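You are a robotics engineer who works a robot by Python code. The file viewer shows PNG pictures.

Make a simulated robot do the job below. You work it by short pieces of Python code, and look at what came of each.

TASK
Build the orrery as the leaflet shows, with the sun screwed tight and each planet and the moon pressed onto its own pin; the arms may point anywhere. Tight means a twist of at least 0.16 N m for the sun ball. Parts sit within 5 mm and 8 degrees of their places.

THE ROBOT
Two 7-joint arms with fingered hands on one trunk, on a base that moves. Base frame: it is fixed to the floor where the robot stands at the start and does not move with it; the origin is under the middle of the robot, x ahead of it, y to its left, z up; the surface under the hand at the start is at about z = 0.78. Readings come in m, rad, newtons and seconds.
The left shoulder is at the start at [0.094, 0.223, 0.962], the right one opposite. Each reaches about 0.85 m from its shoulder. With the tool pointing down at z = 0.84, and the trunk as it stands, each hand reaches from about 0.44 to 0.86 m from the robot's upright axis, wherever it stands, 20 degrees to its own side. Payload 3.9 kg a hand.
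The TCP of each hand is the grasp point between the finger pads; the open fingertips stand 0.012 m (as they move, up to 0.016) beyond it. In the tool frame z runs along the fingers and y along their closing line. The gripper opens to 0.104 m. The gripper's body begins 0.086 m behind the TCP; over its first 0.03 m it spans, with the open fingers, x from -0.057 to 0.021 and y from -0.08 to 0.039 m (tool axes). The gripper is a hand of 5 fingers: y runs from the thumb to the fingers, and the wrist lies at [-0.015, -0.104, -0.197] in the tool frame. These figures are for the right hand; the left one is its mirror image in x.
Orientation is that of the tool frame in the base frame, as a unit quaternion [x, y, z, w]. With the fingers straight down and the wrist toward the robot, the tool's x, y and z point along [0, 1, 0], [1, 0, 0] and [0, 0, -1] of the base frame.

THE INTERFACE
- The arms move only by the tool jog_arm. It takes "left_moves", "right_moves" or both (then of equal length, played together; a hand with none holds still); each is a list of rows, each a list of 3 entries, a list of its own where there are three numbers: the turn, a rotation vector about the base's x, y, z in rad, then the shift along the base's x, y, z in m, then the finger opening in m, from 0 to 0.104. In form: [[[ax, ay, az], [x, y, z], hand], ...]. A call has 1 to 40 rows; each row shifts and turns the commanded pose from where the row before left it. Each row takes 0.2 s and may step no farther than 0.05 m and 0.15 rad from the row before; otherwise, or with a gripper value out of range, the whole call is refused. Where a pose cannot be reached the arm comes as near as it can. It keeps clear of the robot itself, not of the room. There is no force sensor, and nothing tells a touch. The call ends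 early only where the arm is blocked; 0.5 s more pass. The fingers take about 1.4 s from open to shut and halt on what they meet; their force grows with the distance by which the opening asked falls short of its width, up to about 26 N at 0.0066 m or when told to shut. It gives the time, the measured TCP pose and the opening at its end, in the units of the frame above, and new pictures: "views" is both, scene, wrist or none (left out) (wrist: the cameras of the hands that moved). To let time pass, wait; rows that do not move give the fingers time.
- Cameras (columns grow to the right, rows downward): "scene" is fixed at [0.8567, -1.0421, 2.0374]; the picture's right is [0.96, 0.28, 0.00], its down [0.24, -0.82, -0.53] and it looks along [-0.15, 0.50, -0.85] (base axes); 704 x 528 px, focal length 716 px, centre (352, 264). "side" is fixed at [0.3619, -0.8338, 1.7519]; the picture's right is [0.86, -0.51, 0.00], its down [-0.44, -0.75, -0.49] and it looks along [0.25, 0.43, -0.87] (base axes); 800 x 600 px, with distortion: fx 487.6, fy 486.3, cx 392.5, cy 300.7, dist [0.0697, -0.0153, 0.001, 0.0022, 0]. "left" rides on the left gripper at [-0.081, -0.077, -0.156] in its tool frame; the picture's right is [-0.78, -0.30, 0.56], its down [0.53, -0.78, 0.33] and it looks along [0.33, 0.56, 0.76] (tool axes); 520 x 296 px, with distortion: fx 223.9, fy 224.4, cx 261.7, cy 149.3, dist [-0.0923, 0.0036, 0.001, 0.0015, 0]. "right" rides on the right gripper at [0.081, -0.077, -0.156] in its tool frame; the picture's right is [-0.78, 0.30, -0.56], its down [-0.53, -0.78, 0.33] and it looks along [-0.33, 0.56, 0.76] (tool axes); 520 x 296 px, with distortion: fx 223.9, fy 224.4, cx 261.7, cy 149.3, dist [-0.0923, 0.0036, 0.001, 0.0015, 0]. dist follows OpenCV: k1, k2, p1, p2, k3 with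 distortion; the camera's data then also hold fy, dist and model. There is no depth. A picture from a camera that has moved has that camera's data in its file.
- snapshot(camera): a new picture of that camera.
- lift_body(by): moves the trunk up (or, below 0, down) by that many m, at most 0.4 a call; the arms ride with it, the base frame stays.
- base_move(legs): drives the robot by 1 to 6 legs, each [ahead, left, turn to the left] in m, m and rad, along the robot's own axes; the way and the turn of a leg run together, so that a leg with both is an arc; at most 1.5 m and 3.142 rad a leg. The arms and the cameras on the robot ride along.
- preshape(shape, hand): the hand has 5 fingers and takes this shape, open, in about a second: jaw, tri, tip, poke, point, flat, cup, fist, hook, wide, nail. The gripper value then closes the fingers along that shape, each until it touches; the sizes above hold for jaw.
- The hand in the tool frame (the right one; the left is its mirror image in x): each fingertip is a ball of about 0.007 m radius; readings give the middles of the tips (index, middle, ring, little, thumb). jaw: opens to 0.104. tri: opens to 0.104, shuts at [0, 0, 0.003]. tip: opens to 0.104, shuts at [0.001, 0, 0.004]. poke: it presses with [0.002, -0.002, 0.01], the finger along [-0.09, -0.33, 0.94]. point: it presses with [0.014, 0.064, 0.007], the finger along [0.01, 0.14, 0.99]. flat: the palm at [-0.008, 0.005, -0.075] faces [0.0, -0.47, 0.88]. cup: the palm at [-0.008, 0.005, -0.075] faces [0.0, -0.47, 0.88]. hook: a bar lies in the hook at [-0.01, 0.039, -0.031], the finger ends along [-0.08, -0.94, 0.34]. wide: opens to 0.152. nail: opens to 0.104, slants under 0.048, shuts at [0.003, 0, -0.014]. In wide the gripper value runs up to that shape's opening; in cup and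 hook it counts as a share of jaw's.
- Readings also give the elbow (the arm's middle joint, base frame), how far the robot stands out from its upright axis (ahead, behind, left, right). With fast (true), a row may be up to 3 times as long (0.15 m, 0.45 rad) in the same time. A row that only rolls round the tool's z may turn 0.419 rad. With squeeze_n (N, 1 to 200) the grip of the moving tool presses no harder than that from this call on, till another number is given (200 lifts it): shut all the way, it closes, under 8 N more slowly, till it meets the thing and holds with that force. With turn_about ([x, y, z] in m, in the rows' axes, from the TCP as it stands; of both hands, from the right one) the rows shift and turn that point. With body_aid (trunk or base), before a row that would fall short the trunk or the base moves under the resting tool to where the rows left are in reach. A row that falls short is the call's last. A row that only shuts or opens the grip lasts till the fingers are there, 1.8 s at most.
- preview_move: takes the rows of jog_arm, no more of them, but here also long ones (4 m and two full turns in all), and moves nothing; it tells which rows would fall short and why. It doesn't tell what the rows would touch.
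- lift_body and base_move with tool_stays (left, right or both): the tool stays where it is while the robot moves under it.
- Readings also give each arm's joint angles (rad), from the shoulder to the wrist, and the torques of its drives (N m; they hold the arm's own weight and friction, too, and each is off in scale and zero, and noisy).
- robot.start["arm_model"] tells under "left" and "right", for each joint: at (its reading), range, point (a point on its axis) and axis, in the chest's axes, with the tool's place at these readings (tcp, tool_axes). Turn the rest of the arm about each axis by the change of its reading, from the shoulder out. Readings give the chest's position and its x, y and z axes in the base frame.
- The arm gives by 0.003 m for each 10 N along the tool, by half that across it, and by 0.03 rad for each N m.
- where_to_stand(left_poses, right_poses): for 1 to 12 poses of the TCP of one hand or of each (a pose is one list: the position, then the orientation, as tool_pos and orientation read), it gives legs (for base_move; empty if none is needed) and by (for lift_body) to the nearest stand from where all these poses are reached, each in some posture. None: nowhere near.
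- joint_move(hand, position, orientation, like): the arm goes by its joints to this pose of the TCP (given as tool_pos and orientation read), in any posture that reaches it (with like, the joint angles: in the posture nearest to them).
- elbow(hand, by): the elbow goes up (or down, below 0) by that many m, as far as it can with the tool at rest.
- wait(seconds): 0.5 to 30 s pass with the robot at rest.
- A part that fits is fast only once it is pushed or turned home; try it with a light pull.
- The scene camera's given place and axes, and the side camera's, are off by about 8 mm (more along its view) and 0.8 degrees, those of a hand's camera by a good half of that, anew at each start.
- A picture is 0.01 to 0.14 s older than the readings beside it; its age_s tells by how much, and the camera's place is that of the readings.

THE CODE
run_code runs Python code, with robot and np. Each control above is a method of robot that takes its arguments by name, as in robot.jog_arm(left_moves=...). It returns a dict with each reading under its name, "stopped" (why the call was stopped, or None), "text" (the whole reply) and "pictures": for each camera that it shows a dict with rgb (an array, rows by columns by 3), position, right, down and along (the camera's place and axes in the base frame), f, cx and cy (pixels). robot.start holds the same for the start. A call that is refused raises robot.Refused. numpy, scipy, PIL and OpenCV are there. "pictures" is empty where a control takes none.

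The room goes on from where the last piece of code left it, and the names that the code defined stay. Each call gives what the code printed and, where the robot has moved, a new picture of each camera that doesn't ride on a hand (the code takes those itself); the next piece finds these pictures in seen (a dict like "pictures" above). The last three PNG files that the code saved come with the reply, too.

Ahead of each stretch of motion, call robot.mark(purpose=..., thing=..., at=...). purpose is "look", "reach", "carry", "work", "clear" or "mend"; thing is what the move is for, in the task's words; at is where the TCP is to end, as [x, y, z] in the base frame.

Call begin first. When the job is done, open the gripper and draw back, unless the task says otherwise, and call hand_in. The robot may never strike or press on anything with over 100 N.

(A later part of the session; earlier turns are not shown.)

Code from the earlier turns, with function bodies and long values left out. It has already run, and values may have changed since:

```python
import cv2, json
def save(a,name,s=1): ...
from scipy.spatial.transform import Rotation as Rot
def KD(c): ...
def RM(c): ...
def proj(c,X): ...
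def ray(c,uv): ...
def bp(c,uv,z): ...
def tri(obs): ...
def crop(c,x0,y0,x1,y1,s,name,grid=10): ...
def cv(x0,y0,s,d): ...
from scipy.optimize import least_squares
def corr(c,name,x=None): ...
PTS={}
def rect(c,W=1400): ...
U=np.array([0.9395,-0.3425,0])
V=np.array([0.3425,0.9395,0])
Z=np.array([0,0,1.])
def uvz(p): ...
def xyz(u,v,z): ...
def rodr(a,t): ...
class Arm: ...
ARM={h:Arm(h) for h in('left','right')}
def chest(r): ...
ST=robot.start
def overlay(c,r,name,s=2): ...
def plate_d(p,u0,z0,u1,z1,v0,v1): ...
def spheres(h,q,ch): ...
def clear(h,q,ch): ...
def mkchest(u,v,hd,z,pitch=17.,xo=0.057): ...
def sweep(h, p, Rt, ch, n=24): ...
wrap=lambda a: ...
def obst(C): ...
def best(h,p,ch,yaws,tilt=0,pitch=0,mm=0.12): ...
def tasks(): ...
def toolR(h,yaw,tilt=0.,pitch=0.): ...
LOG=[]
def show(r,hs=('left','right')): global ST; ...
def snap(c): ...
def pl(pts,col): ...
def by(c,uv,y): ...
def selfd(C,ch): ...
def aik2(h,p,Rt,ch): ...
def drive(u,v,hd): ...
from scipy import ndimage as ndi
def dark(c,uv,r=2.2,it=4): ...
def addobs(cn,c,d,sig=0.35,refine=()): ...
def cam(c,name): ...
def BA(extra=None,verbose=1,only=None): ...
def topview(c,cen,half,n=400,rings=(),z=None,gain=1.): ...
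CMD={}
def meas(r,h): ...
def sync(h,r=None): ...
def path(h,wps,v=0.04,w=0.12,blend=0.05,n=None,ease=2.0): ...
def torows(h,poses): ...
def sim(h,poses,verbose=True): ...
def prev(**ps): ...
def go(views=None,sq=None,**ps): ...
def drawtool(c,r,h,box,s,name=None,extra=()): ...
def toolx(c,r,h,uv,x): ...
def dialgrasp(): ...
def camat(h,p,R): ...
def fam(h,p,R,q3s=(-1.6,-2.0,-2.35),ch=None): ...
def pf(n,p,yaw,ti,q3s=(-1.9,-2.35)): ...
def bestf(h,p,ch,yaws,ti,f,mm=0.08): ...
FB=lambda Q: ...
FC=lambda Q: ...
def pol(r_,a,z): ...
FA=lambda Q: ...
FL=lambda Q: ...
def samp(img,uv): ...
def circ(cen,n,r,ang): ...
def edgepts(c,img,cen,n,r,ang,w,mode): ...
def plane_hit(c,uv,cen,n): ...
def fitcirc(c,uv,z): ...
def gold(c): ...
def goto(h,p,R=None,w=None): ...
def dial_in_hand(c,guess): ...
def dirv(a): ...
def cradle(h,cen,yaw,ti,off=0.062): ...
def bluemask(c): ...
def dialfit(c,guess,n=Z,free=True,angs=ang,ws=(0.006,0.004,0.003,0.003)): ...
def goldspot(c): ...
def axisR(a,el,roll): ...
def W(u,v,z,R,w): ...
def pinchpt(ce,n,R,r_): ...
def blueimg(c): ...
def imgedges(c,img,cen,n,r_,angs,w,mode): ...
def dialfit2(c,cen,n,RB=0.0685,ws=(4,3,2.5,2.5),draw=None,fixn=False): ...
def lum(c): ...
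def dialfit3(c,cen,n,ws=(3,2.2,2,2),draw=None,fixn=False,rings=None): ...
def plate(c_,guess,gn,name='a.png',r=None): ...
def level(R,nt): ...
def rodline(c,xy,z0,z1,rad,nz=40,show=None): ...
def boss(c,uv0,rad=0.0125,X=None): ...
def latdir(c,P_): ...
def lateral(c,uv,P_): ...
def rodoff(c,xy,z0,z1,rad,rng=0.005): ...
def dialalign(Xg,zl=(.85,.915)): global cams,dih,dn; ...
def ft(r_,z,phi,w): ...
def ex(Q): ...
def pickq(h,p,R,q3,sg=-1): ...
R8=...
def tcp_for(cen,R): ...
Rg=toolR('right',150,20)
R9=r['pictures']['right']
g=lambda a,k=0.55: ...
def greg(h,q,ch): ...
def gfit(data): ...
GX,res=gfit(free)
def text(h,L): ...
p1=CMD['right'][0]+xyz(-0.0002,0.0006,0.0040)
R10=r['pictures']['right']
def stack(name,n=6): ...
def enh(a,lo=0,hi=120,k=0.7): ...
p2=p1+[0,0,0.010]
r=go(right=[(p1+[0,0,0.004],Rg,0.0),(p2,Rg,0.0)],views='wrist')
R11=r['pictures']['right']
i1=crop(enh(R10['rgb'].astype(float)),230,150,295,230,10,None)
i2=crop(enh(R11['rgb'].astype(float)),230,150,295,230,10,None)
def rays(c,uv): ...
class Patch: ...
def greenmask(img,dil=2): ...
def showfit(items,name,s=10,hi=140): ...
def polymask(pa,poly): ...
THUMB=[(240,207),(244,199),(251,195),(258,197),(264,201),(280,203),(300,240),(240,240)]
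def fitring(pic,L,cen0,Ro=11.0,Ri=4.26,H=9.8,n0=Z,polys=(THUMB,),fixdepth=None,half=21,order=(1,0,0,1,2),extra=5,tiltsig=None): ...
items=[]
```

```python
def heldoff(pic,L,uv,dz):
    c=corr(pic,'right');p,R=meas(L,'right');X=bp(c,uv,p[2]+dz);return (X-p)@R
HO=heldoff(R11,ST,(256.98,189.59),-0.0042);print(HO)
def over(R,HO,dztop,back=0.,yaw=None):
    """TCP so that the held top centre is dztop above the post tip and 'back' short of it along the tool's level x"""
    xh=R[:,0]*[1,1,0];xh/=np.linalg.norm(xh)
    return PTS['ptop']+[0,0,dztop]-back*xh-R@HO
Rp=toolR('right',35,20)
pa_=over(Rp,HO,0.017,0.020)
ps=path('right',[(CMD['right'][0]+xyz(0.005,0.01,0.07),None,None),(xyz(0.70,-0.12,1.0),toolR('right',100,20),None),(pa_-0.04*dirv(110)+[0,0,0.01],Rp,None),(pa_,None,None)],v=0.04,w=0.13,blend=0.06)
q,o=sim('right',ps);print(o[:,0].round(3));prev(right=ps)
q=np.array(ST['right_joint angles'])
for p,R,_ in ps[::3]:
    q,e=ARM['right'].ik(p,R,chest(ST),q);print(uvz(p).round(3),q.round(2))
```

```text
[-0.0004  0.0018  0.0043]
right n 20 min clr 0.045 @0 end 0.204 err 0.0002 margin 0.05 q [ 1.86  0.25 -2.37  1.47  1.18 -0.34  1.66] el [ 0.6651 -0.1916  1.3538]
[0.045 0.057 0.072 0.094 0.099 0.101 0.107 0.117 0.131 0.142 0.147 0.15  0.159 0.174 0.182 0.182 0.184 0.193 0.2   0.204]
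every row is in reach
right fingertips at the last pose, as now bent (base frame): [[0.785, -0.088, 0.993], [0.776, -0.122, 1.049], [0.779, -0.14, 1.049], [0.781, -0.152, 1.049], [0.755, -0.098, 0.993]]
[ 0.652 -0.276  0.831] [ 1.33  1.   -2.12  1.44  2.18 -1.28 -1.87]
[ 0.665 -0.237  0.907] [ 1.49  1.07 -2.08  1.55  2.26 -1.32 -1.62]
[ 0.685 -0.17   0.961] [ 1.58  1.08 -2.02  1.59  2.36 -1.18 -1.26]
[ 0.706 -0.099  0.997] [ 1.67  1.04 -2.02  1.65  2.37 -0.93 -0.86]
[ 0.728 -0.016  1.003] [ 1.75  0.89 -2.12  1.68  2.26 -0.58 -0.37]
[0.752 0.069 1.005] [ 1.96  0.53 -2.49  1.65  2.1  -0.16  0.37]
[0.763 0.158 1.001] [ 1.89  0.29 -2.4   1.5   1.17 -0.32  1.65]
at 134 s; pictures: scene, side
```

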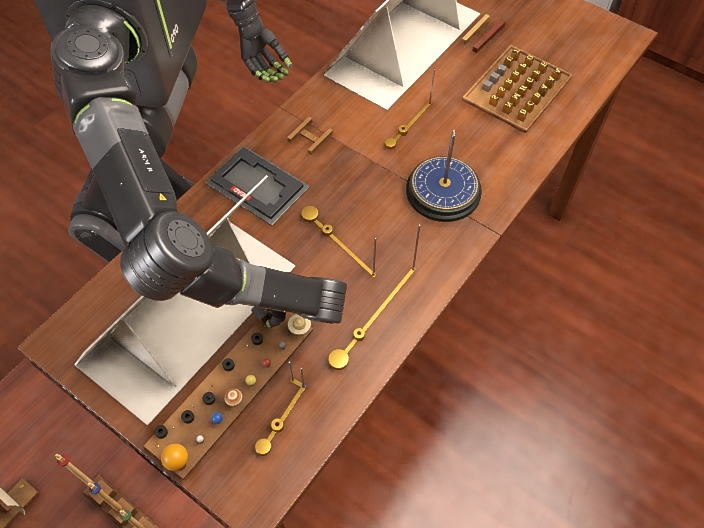

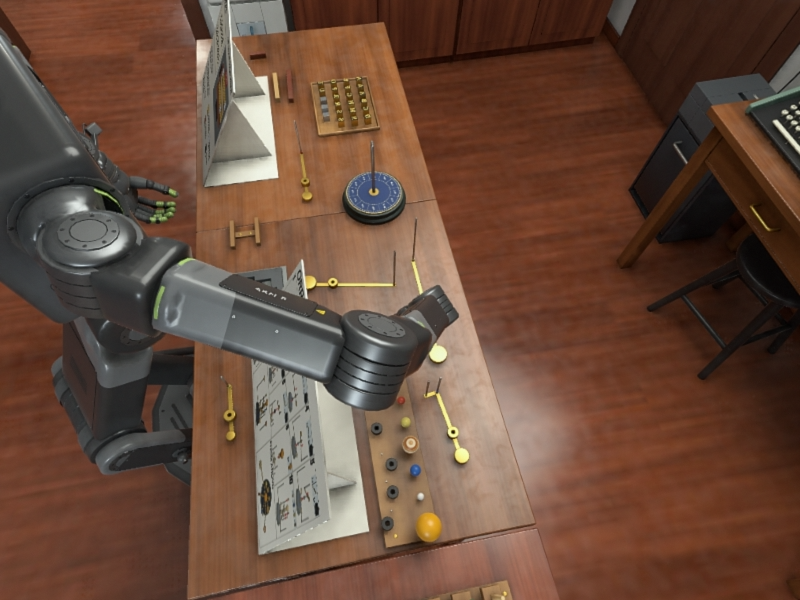

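```python
def simq(h,poses,q=None):
    q=np.array(ST[h+'_joint angles']) if q is None else q;ch=chest(ST);A=ARM[h];Q=[];cl=[]
    for p,R,_ in poses:
        q,e=A.ik(p,R,ch,q);Q.append(q);cl.append(clear(h,q,ch)-e*10)
    return np.array(Q),np.array(cl)
def vert(p,R,z,n=6): return [(np.r_[p[:2],zz],R,0) for zz in np.linspace(p[2],z,n)]
for yawp in (20,35,50,65):
  for y1,y2 in ((110,75),(125,90),(130,105)):
    Rp=toolR('right',yawp,20);pa_=over(Rp,HO,0.017,0.020)
    ps=path('right',[(CMD['right'][0]+xyz(0.005,0.01,0.07),None,None),(xyz(0.71,-0.10,1.0),toolR('right',y1,20),None),(xyz(0.76,0.11,1.005),toolR('right',y2,20),None),(pa_,Rp,None)],v=0.04,w=0.13,blend=0.06)
    Q,cl=simq('right',ps+vert(over(Rp,HO,0.017),Rp,0.83));n=len(ps)
    print(yawp,y1,y2,n,'minq6 %.2f maxdq %.2f minq3 %.2f cl %.3f'%(np.abs(Q[:,5]).min(),np.abs(np.diff(Q,axis=0)).max(),Q[:,2].min(),cl.min()),Q[n-1].round(2),Q[-1].round(2))
```

```text
20 110 75 21 minq6 0.16 maxdq 0.81 minq3 -2.47 cl 0.045 [ 1.8   0.27 -2.24  1.55  0.95 -0.67  2.01] [ 1.4   0.12 -2.26  1.18  0.62 -0.56  2.18]
20 125 90 23 minq6 0.15 maxdq 0.83 minq3 -2.48 cl 0.045 [ 1.81  0.26 -2.25  1.55  0.95 -0.66  2.02] [ 1.4   0.12 -2.27  1.18  0.62 -0.56  2.19]
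20 130 105 25 minq6 0.15 maxdq 0.83 minq3 -2.49 cl 0.045 [ 1.82  0.26 -2.26  1.55  0.96 -0.65  2.03] [ 1.41  0.11 -2.28  1.18  0.62 -0.56  2.2 ]
35 110 75 19 minq6 0.11 maxdq 0.87 minq3 -2.54 cl 0.045 [ 1.89  0.22 -2.43  1.47  1.17 -0.3   1.72] [ 1.41  0.14 -2.3   1.12  0.72 -0.3   1.9 ]
35 125 90 21 minq6 0.18 maxdq 0.75 minq3 -2.46 cl 0.045 [ 1.88  0.23 -2.41  1.47  1.17 -0.32  1.69] [ 1.41  0.15 -2.29  1.12  0.73 -0.3   1.88]
35 130 105 23 minq6 0.18 maxdq 0.75 minq3 -2.47 cl 0.045 [ 1.88  0.23 -2.41  1.47  1.17 -0.31  1.7 ] [ 1.41  0.14 -2.29  1.12  0.73 -0.3   1.88]
50 110 75 17 minq6 0.07 maxdq 0.22 minq3 -2.52 cl 0.045 [ 1.87  0.21 -2.47  1.32  2.41 -0.19  0.28] [ 1.42  0.11 -2.39  0.98  2.32 -0.09  0.17]
50 125 90 19 minq6 0.07 maxdq 0.21 minq3 -2.53 cl 0.045 [ 1.87  0.2  -2.48  1.32  2.46 -0.18  0.24] [ 1.43  0.11 -2.4   0.98  2.37 -0.09  0.13]
50 130 105 21 minq6 0.07 maxdq 0.21 minq3 -2.53 cl 0.045 [ 1.87  0.2  -2.49  1.32  2.48 -0.18  0.23] [ 1.43  0.11 -2.4   0.98  2.38 -0.09  0.12]
65 110 75 16 minq6 0.41 maxdq 0.13 minq3 -2.18 cl 0.045 [ 1.67  0.29 -2.14  1.11  2.43 -0.51 -0.18] [ 1.26  0.15 -2.    0.76  2.42 -0.44 -0.46]
65 125 90 17 minq6 0.40 maxdq 0.17 minq3 -2.20 cl 0.045 [ 1.68  0.28 -2.16  1.11  2.46 -0.5  -0.2 ] [ 1.26  0.15 -2.02  0.76  2.45 -0.44 -0.47]
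65 130 105 19 minq6 0.40 maxdq 0.17 minq3 -2.20 cl 0.045 [ 1.68  0.28 -2.17  1.11  2.47 -0.5  -0.21] [ 1.27  0.15 -2.03  0.76  2.46 -0.44 -0.48]
at 134 s; pictures: none, as the robot has not moved
```

```python
Rp=toolR('right',65,20);pa_=over(Rp,HO,0.017,0.020)
ps=path('right',[(CMD['right'][0]+xyz(0.005,0.01,0.07),None,None),(xyz(0.71,-0.10,1.0),toolR('right',110,20),None),(xyz(0.76,0.11,1.005),toolR('right',75,20),None),(pa_,Rp,None)],v=0.035,w=0.12,blend=0.06)
sim('right',ps)
robot.mark(purpose='carry',thing='first spacer',at=pa_.tolist())
r=go(right=ps,views='wrist')
R12=r['pictures']['right'];c=corr(R12,'right')
print(proj(c,[PTS['ptop'],PTS['dialc']]),ST['right_fingertips'])
crop(enh(R12['rgb'].astype(float),0,200),190,150,300,280,8,'a.png')
save(R12['rgb'],'b.png',2)
```

```text
right n 18 min clr 0.044 @0 end 0.182 err 0.0000 margin 0.42 q [ 1.67  0.29 -2.14  1.11  2.43 -0.51 -0.18] el [ 0.6759 -0.198   1.2966]
right meas-cmd uvz [-0.5888 -0.3517  0.1368] mm [ 0.003   0.0009 -0.    ]
clock 138.8 stopped None
right uvz [0.7638 0.1827 0.9966] w 0.0197 q [ 1.67  0.32 -2.09  1.15  2.32 -0.52 -0.1 ] el [ 0.6808 -0.2061  1.2896] clr 0.174
["right joints allow a turn about the tool's z of: [1.92, -0.698]"]
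[[233.2804 188.6575]
 [217.6932 226.435 ]] [[0.001, 0.0148, 0.0041], [-0.0082, -0.0024, -0.0592], [-0.0252, -0.0037, -0.0646], [-0.0375, -0.005, -0.069], [0.0006, -0.0161, 0.0014]]
at 139 s; pictures: scene, side, a.png, b.png
```

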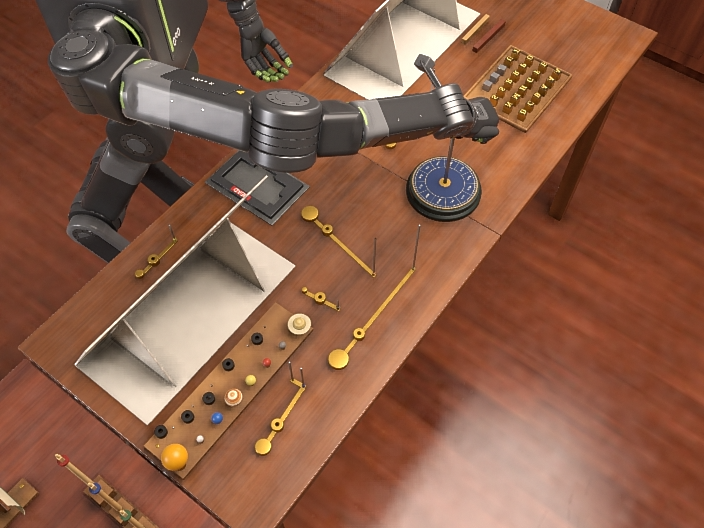

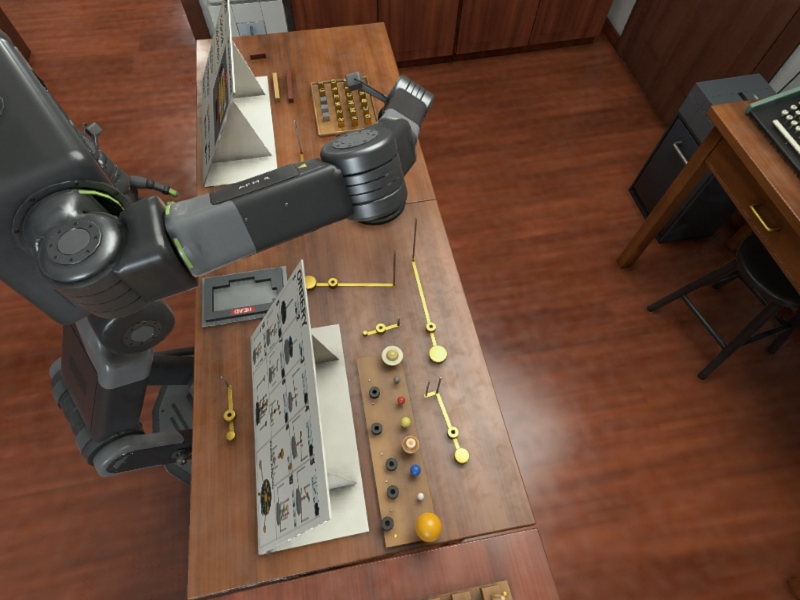

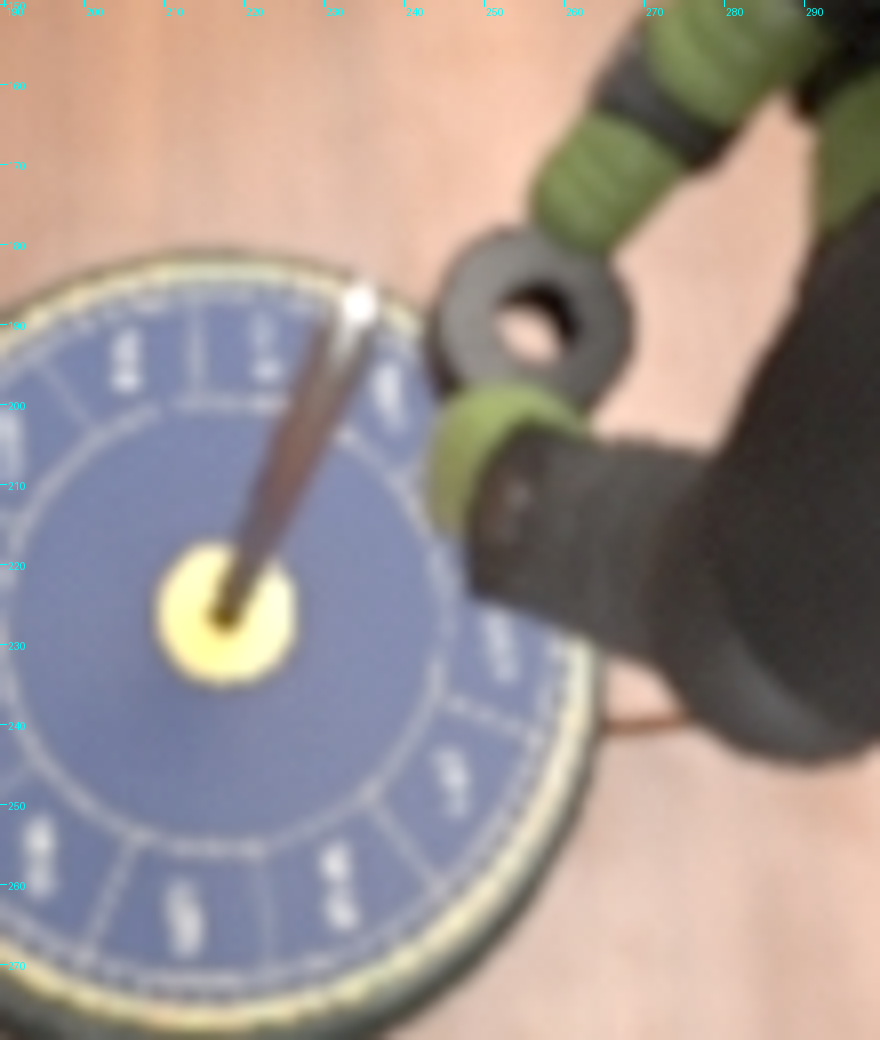

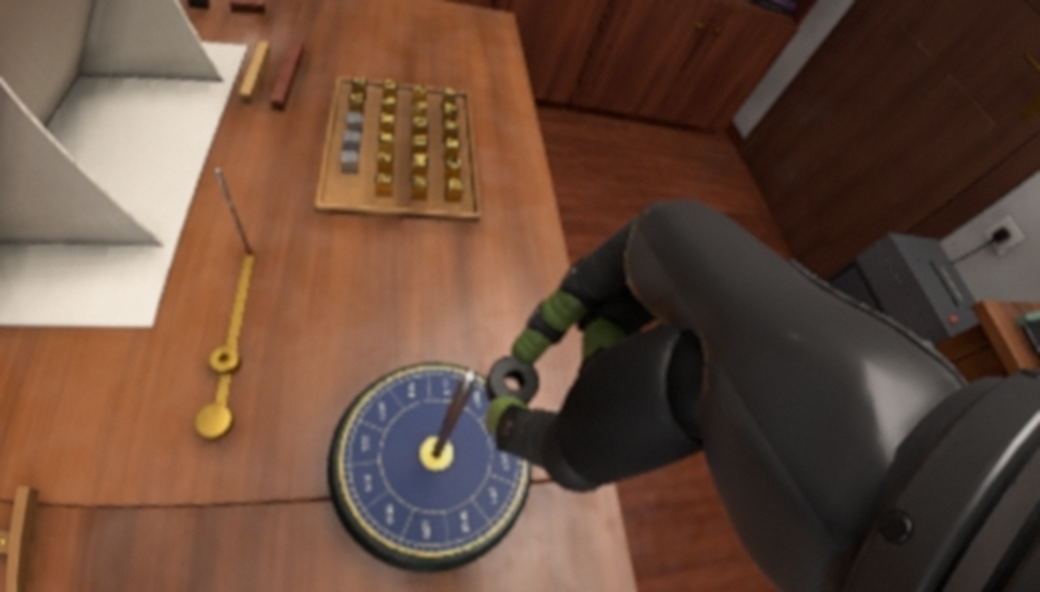

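```python
def greenmask(img,dil=2):
    m=(img[...,1]>img[...,0]*0.93+1)&(img[...,1]>img[...,2]*1.45+2);return ndi.binary_dilation(ndi.binary_opening(m),iterations=dil)
p,R=meas(ST,'right')
INDEX=[(254,177),(256,168),(263,160),(280,166),(268,180),(265,183),(259,182)]
ce,n,it=fitring(R12,ST,p+R@HO,polys=(THUMB,INDEX,[(230,170),(243,170),(243,215),(230,215)]))
ce2,n2,it2=fitring(R12,ST,p+R@HO,polys=(THUMB,INDEX,[(230,170),(243,170),(243,215),(230,215)]),fixdepth=50)
showfit([it,it2],'a.png',hi=200)
crop(R12['rgb'],222,176,246,206,30,'b.png',grid=2)
c=corr(R12,'right')
for z0,z1,rad in((0.82,0.87,0.004),(0.88,0.92,0.004),(0.92,0.96,0.004),(0.962,0.973,0.003)):
    o=rodoff(c,PTS['ptop'],z0,z1,rad);print(z0,z1,o[0],o[1],uvz(o[2]))
```

```text
top [0.7632 0.1863 0.9918] tool [0.37 3.01 5.21] tilt deg uv [-0.6 -1.9] n tool [ 0.339 -0.033 -0.94 ] px [256.8 189.3] rms 5.46
top [0.763  0.1861 0.9925] tool [0.67 2.74 4.65] tilt deg uv [-0.5 -1.8] n tool [ 0.339 -0.03  -0.94 ] px [256.78 189.28] rms 5.46
0.82 0.87 -0.00010000000000000026 0.0032 [-0.9044  0.4267  0.    ]
0.88 0.92 -0.00019999999999999966 0.0038000000000000004 [-0.9044  0.4267  0.    ]
0.92 0.96 -0.0004999999999999996 0.004 [-0.9044  0.4267  0.    ]
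0.962 0.973 -0.005 0.0033000000000000004 [-0.9044  0.4267  0.    ]
at 139 s; pictures: a.png, b.png
```

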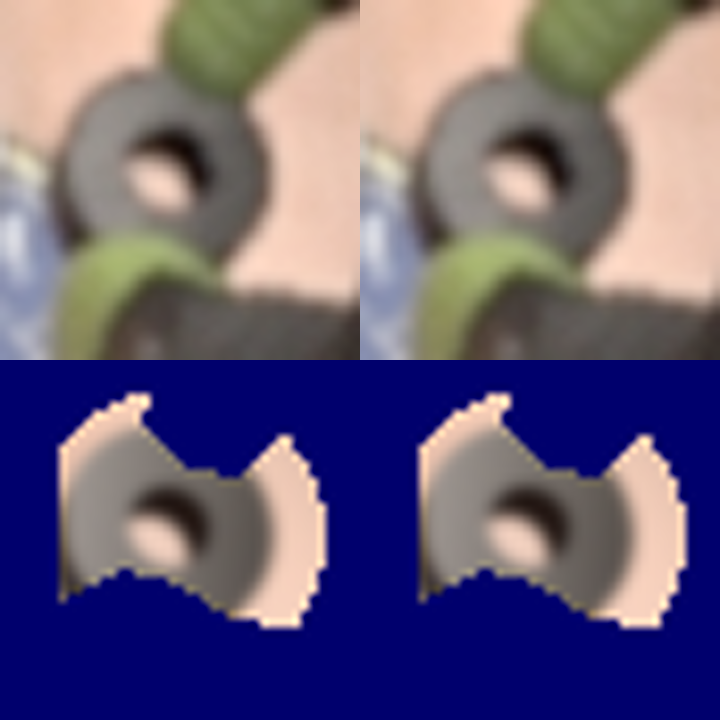

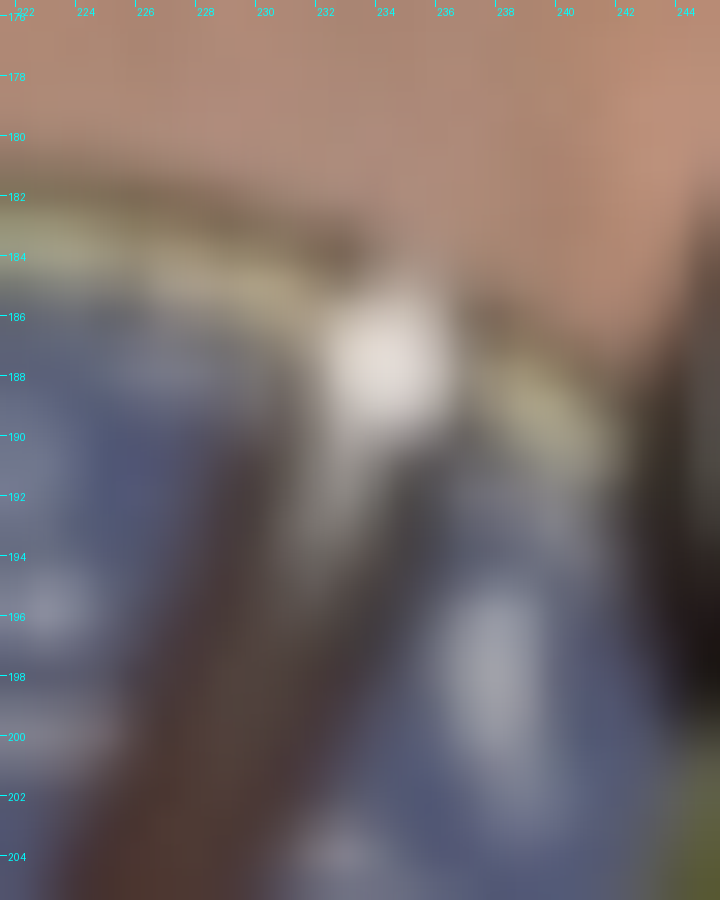

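```python
c=corr(R12,'right')
T=bp(c,(234.2,187.5),0.9753);print('tip',uvz(T))
def bright(c,uv,r=3.,it=5):
    c2=dict(c);c2['rgb']=255-c['rgb'];return dark(c2,uv,r,it)
print(bright(c,(234.2,187.5)))
img=c['rgb'].astype(float);ye=img[...,0]+img[...,1]-2*img[...,2]
ce_=bp(c,(217.4,225.8),0.8128)
for it in range(3):
    a=np.radians(np.r_[np.arange(110,380,6.)]);e,nr,mx,v=imgedges(c,ye,ce_,Z,0.0135,a,2.5,-1);ce_,rr,er=fitcirc(c,e,0.8128)
print('boss',uvz(ce_),rr,er)
d=ray(c,(234.2,187.5));cp=c['position'];t=((ce_-cp)[:2]@d[:2])/(d[:2]@d[:2]);print('tip by vertical',uvz(cp+t*d))
print('hole bottom',uvz(ce2-0.0098*n2))
```

```text
tip [0.747  0.1947 0.9753]
[234.3142 187.5178]
boss [0.7466 0.1945 0.8128] 0.01268339830227326 0.0001076645304808211
tip by vertical [0.7468 0.1944 0.9762]
hole bottom [0.7631 0.1864 0.9827]
at 139 s; pictures: none, as the robot has not moved
```

```python
dxy=xyz(-0.0163,0.0081,0);p0=CMD['right'][0].copy()
ps=[(p0+dxy*0.6,Rp,0),(p0+dxy,Rp,0),(p0+dxy+[0,0,-0.002],Rp,0),(p0+dxy+[0,0,-0.006],Rp,0),(p0+dxy+[0,0,-0.011],Rp,0),(p0+dxy+[0,0,-0.016],Rp,0)]
robot.mark(purpose='carry',thing='first spacer',at=ps[-1][0].tolist())
r=go(right=ps,views='wrist')
R13=r['pictures']['right'];c=corr(R13,'right')
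print(proj(c,[PTS['ptop'],PTS['dialc']]),ST['right_fingertips'],ST['right_joint torques'])
i1=crop(enh(R12['rgb'].astype(float),0,200),225,160,285,240,10,None);i2=crop(enh(R13['rgb'].astype(float),0,200),225,160,285,240,10,None)
save(np.hstack([np.array(i1),np.array(i2)]),'a.png')
```

```text
right meas-cmd uvz [-0.5883 -0.2373 -0.8632] mm [ 0.003   0.0009 -0.    ]
clock 140.4 stopped None
right uvz [0.7475 0.1909 0.9796] w 0.02 q [ 1.66  0.3  -2.11  1.18  2.29 -0.47 -0.05] el [ 0.6813 -0.1998  1.2834] clr 0.170
["right joints allow a turn about the tool's z of: [1.92, -0.873]"]
[[254.9606 188.6177]
 [229.3285 228.1789]] [[0.001, 0.0148, 0.0041], [-0.0082, -0.0024, -0.0592], [-0.0252, -0.0037, -0.0646], [-0.0375, -0.005, -0.069], [0.0006, -0.0161, 0.0014]] [16.19, -0.41, 9.63, -1.7, 0.24, 0.55, -0.14]
at 140 s; pictures: scene, side, a.png
```

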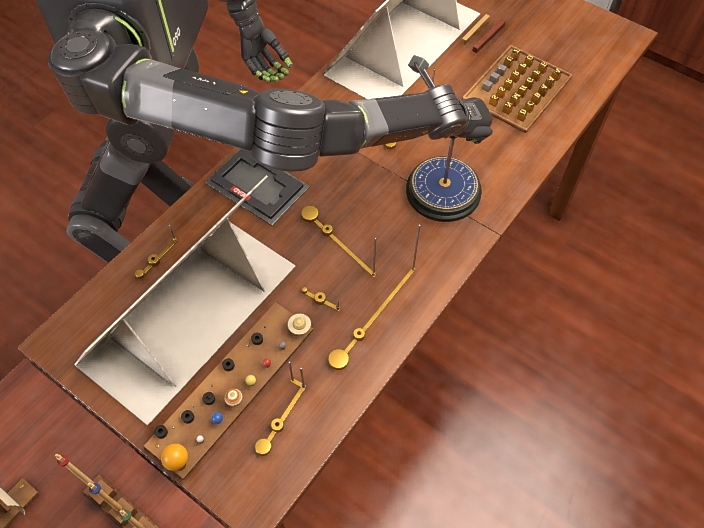

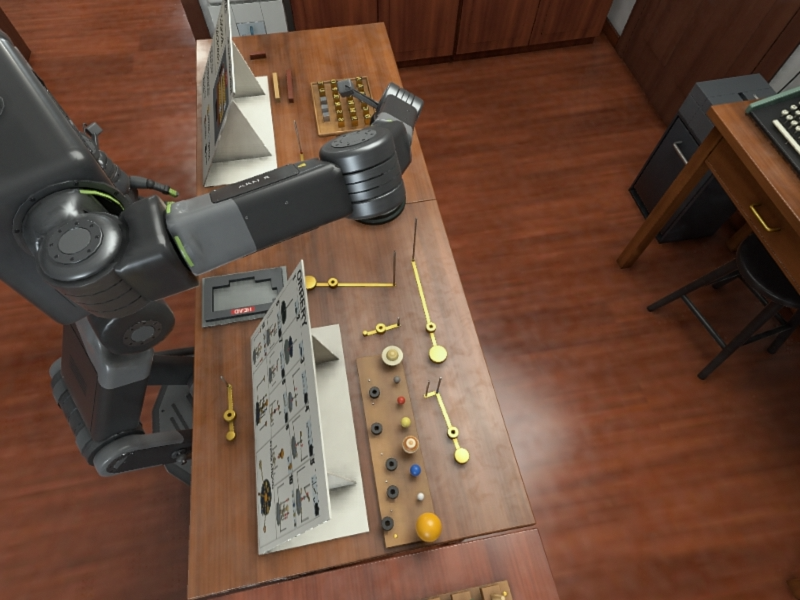

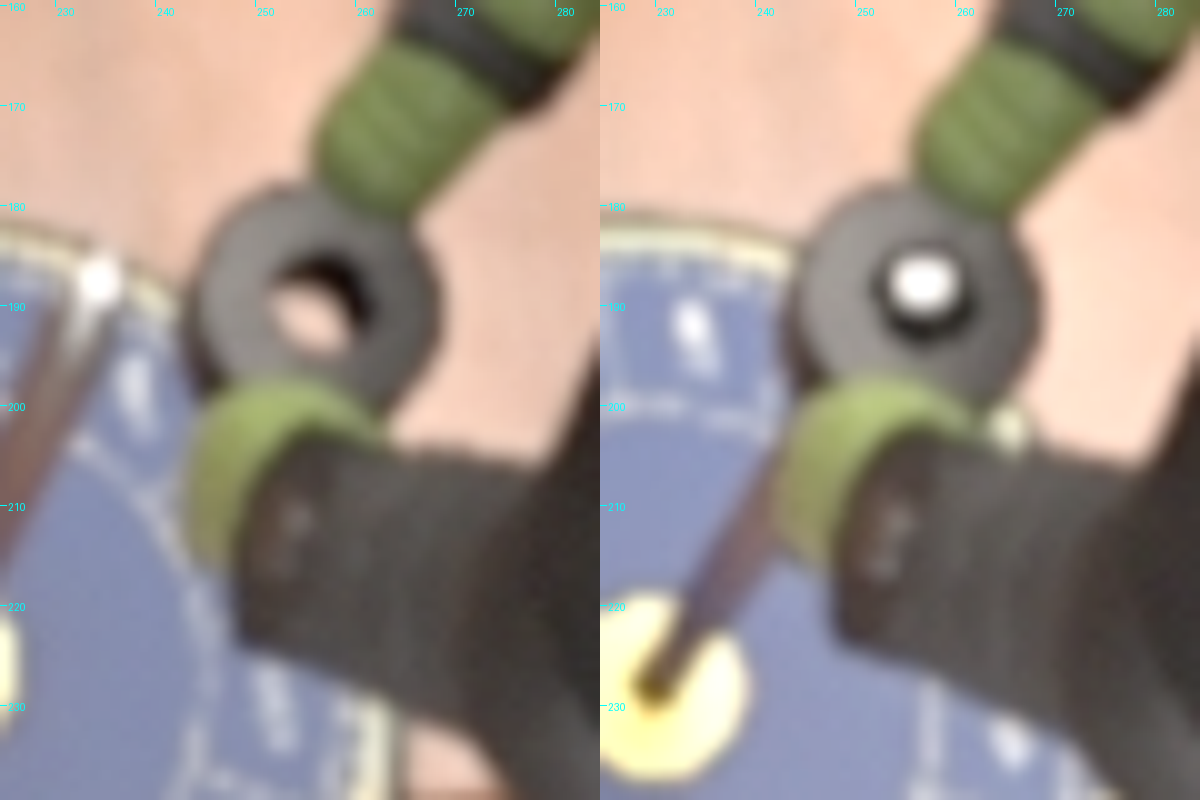

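```python
tp=bright(c,(256.7,187.7),3.8);print(tp)
p,R=meas(ST,'right');zt=p[2]-0.0043
e=bp(c,tp,zt+0.0012)-bp(c,(256.8,189.3),zt);e[2]=0;print(uvz(e)*1000)
p0=CMD['right'][0]+e
ps=[(p0,Rp,0),(p0+[0,0,-0.001],Rp,0),(p0+[0,0,-0.004],Rp,0),(p0+[0,0,-0.008],Rp,0),(p0+[0,0,-0.012],Rp,0)]
robot.mark(purpose='carry',thing='first spacer',at=ps[-1][0].tolist())
r=go(right=ps,views='wrist')
R14=r['pictures']['right'];c=corr(R14,'right')
print(proj(c,[PTS['ptop'],PTS['dialc']]),ST['right_fingertips'],ST['right_joint torques'])
i1=crop(enh(R13['rgb'].astype(float),0,200),225,160,285,240,10,None);i2=crop(enh(R14['rgb'].astype(float),0,200),225,160,285,240,10,None)
save(np.hstack([np.array(i1),np.array(i2)]),'a.png')
```

```text
[256.8259 187.694 ]
[-0.1552  0.9783  0.    ]
right meas-cmd uvz [ 0.5485 -0.1127 -0.0632] mm [0.0034 0.0009 0.0018]
clock 141.8 stopped None
right uvz [0.7485 0.192  0.9684] w 0.0201 q [ 1.62  0.29 -2.1   1.16  2.28 -0.46 -0.06] el [ 0.6813 -0.2002  1.2724] clr 0.164
["right joints allow a turn about the tool's z of: [1.92, -0.873]"]
[[258.6314 183.2574]
 [230.7343 226.2693]] [[0.001, 0.0148, 0.0041], [-0.0082, -0.0024, -0.0592], [-0.0252, -0.0037, -0.0646], [-0.0375, -0.005, -0.069], [0.0006, -0.0161, 0.0014]] [15.47, -0.42, 8.78, -1.35, 0.06, 0.52, -0.15]
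at 142 s; pictures: scene, side, a.png
```

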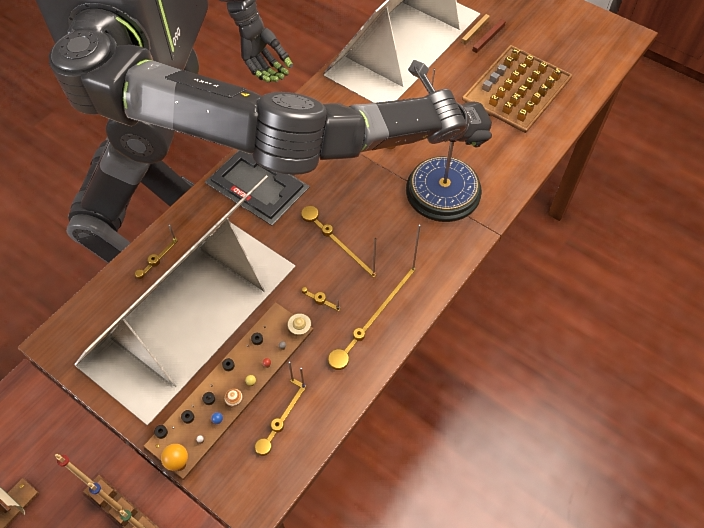

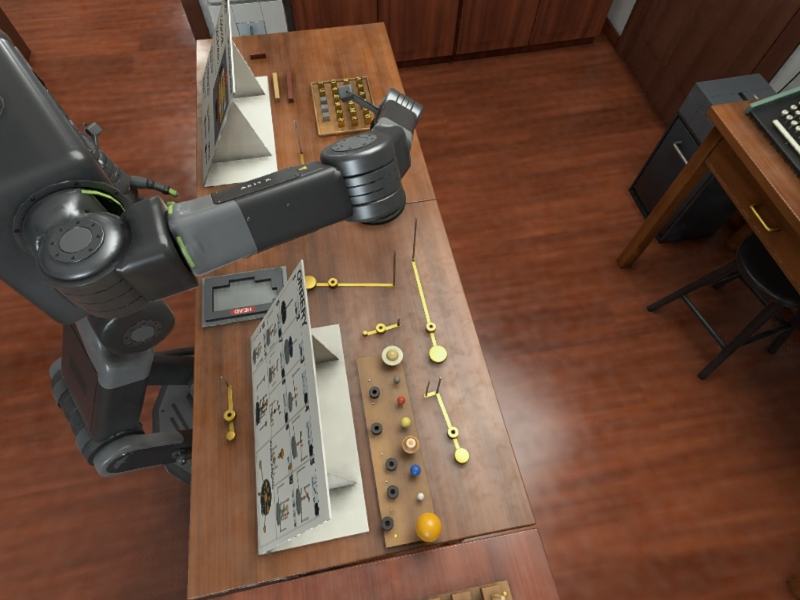

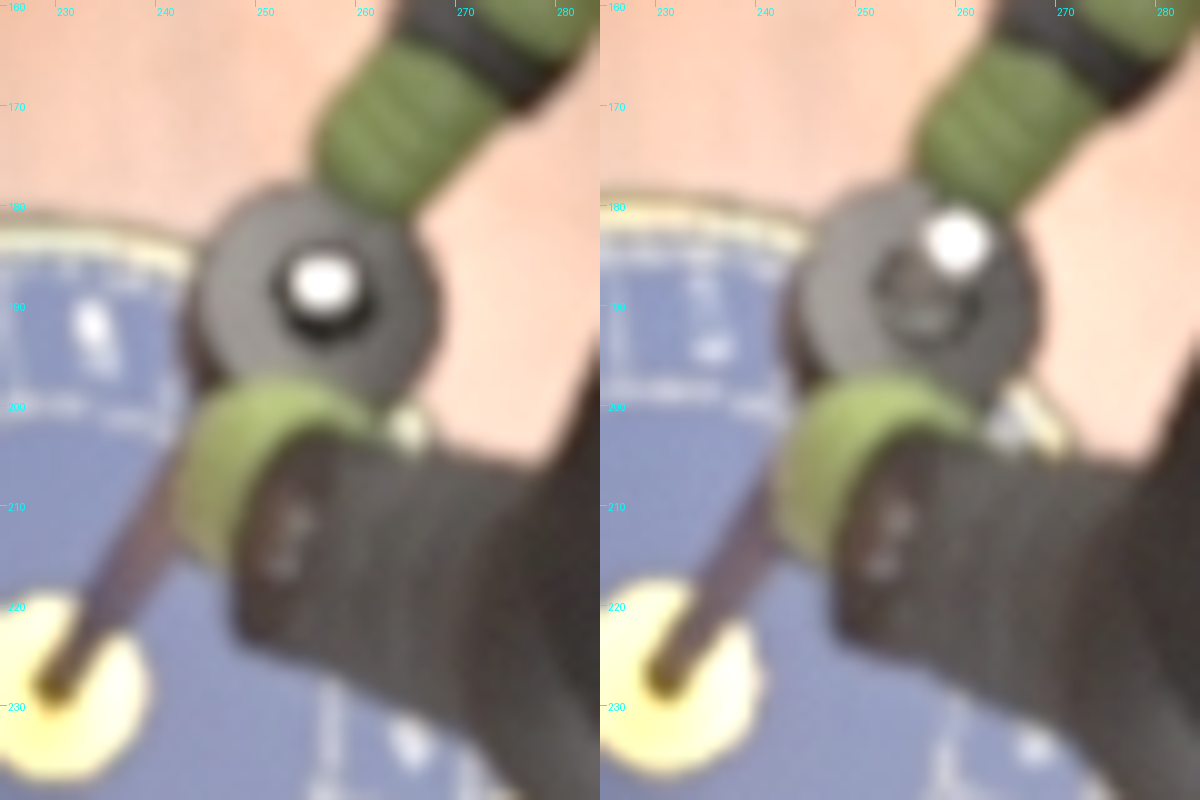

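```python
pz=CMD['right'][0].copy();pz[2]=0.900
ps=path('right',[(pz,Rp,0)],v=0.016)
robot.mark(purpose='carry',thing='first spacer',at=pz.tolist())
r=go(right=ps,views='wrist')
R15=r['pictures']['right'];c=corr(R15,'right')
print(proj(c,[PTS['ptop'],PTS['dialc']]),ST['right_fingertips'],ST['right_joint torques'])
crop(enh(R15['rgb'].astype(float),0,200),210,80,380,250,6,'a.png')
```

```text
right meas-cmd uvz [-0.6983 -0.7801 -0.1   ] mm [ 0.0012  0.0033 -0.0003]
clock 143.4 stopped None
right uvz [0.7473 0.1913 0.8999] w 0.0202 q [ 1.47  0.25 -2.07  1.04  2.29 -0.42 -0.18] el [ 0.6739 -0.187   1.2219] clr 0.129
["right joints allow a turn about the tool's z of: [0.349, -0.698]"]
[[290.6597 137.4848]
 [239.7117 214.6023]] [[0.0006, 0.0161, 0.0044], [-0.0082, -0.0024, -0.0592], [-0.0252, -0.0037, -0.0646], [-0.0375, -0.005, -0.069], [-0.0001, -0.0146, 0.0023]] [15.99, -0.23, 7.62, -0.48, 0.1, 0.39, -0.08]
at 143 s; pictures: scene, side, a.png
```

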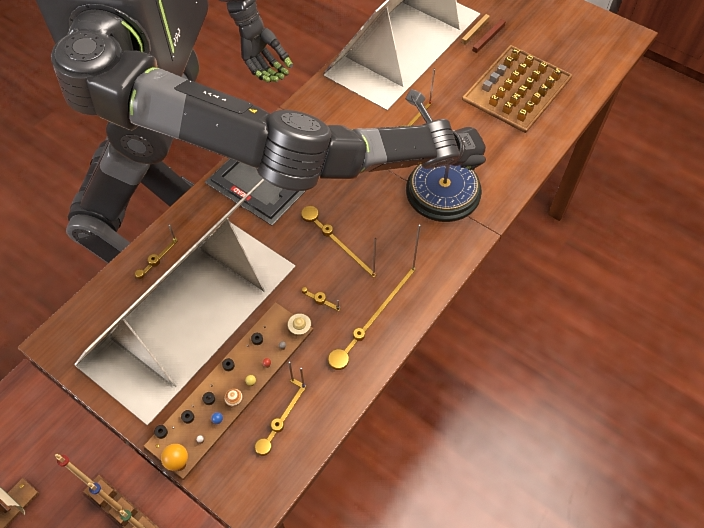

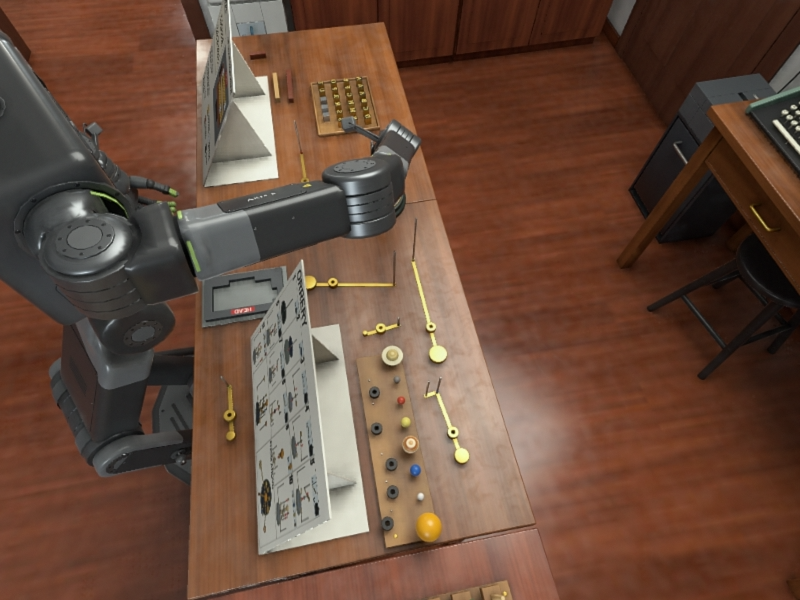

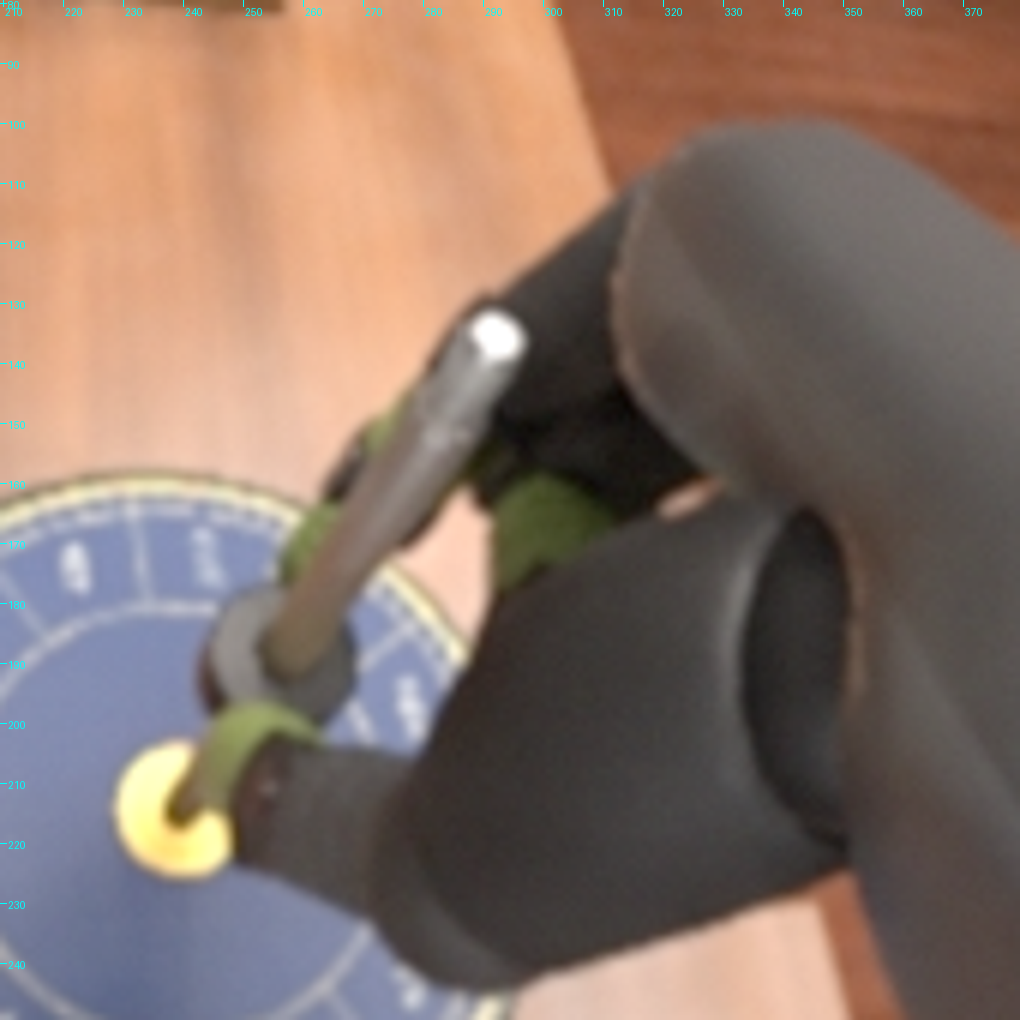

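```python
pz=CMD['right'][0].copy();pz[2]=0.8292
ps=path('right',[(pz+[0,0,0.004],Rp,0)],v=0.018)+[(pz,Rp,0)]
robot.mark(purpose='carry',thing='first spacer',at=pz.tolist())
r=go(right=ps,views='wrist')
R16=r['pictures']['right'];c=corr(R16,'right')
print(proj(c,[PTS['ptop'],PTS['dialc']]),ST['right_fingertips'],ST['right_joint torques'])
crop(enh(R16['rgb'].astype(float),0,200),190,100,340,260,6,'a.png')
s=snap('scene');s['rgb']=g(s['rgb'],0.6)
drawtool(corr(s,'scene'),ST,'right',np.array([400,130,500,230]),9,'b.png')
```

```text
right meas-cmd uvz [-1.6818  0.4579 -0.4   ] mm [ 0.0031  0.0013 -0.0008]
clock 145.1 stopped None
right uvz [0.7463 0.1926 0.8288] w 0.0188 q [ 1.25  0.18 -1.95  0.79  2.31 -0.45 -0.39] el [ 0.6508 -0.1684  1.1588] clr 0.077
["right joints allow a turn about the tool's z of: [0.349, -0.349]"]
[[375.4467  10.6526]
 [253.6738 194.5113]] [[-0.0009, 0.0158, 0.0041], [-0.0082, -0.0024, -0.0592], [-0.0252, -0.0037, -0.0646], [-0.0375, -0.005, -0.069], [0.0001, -0.0153, 0.0026]] [14.58, -0.65, 6.34, -0.14, 0.1, 0.25, -0.14]
at 145 s; pictures: scene, side, a.png, b.png
```

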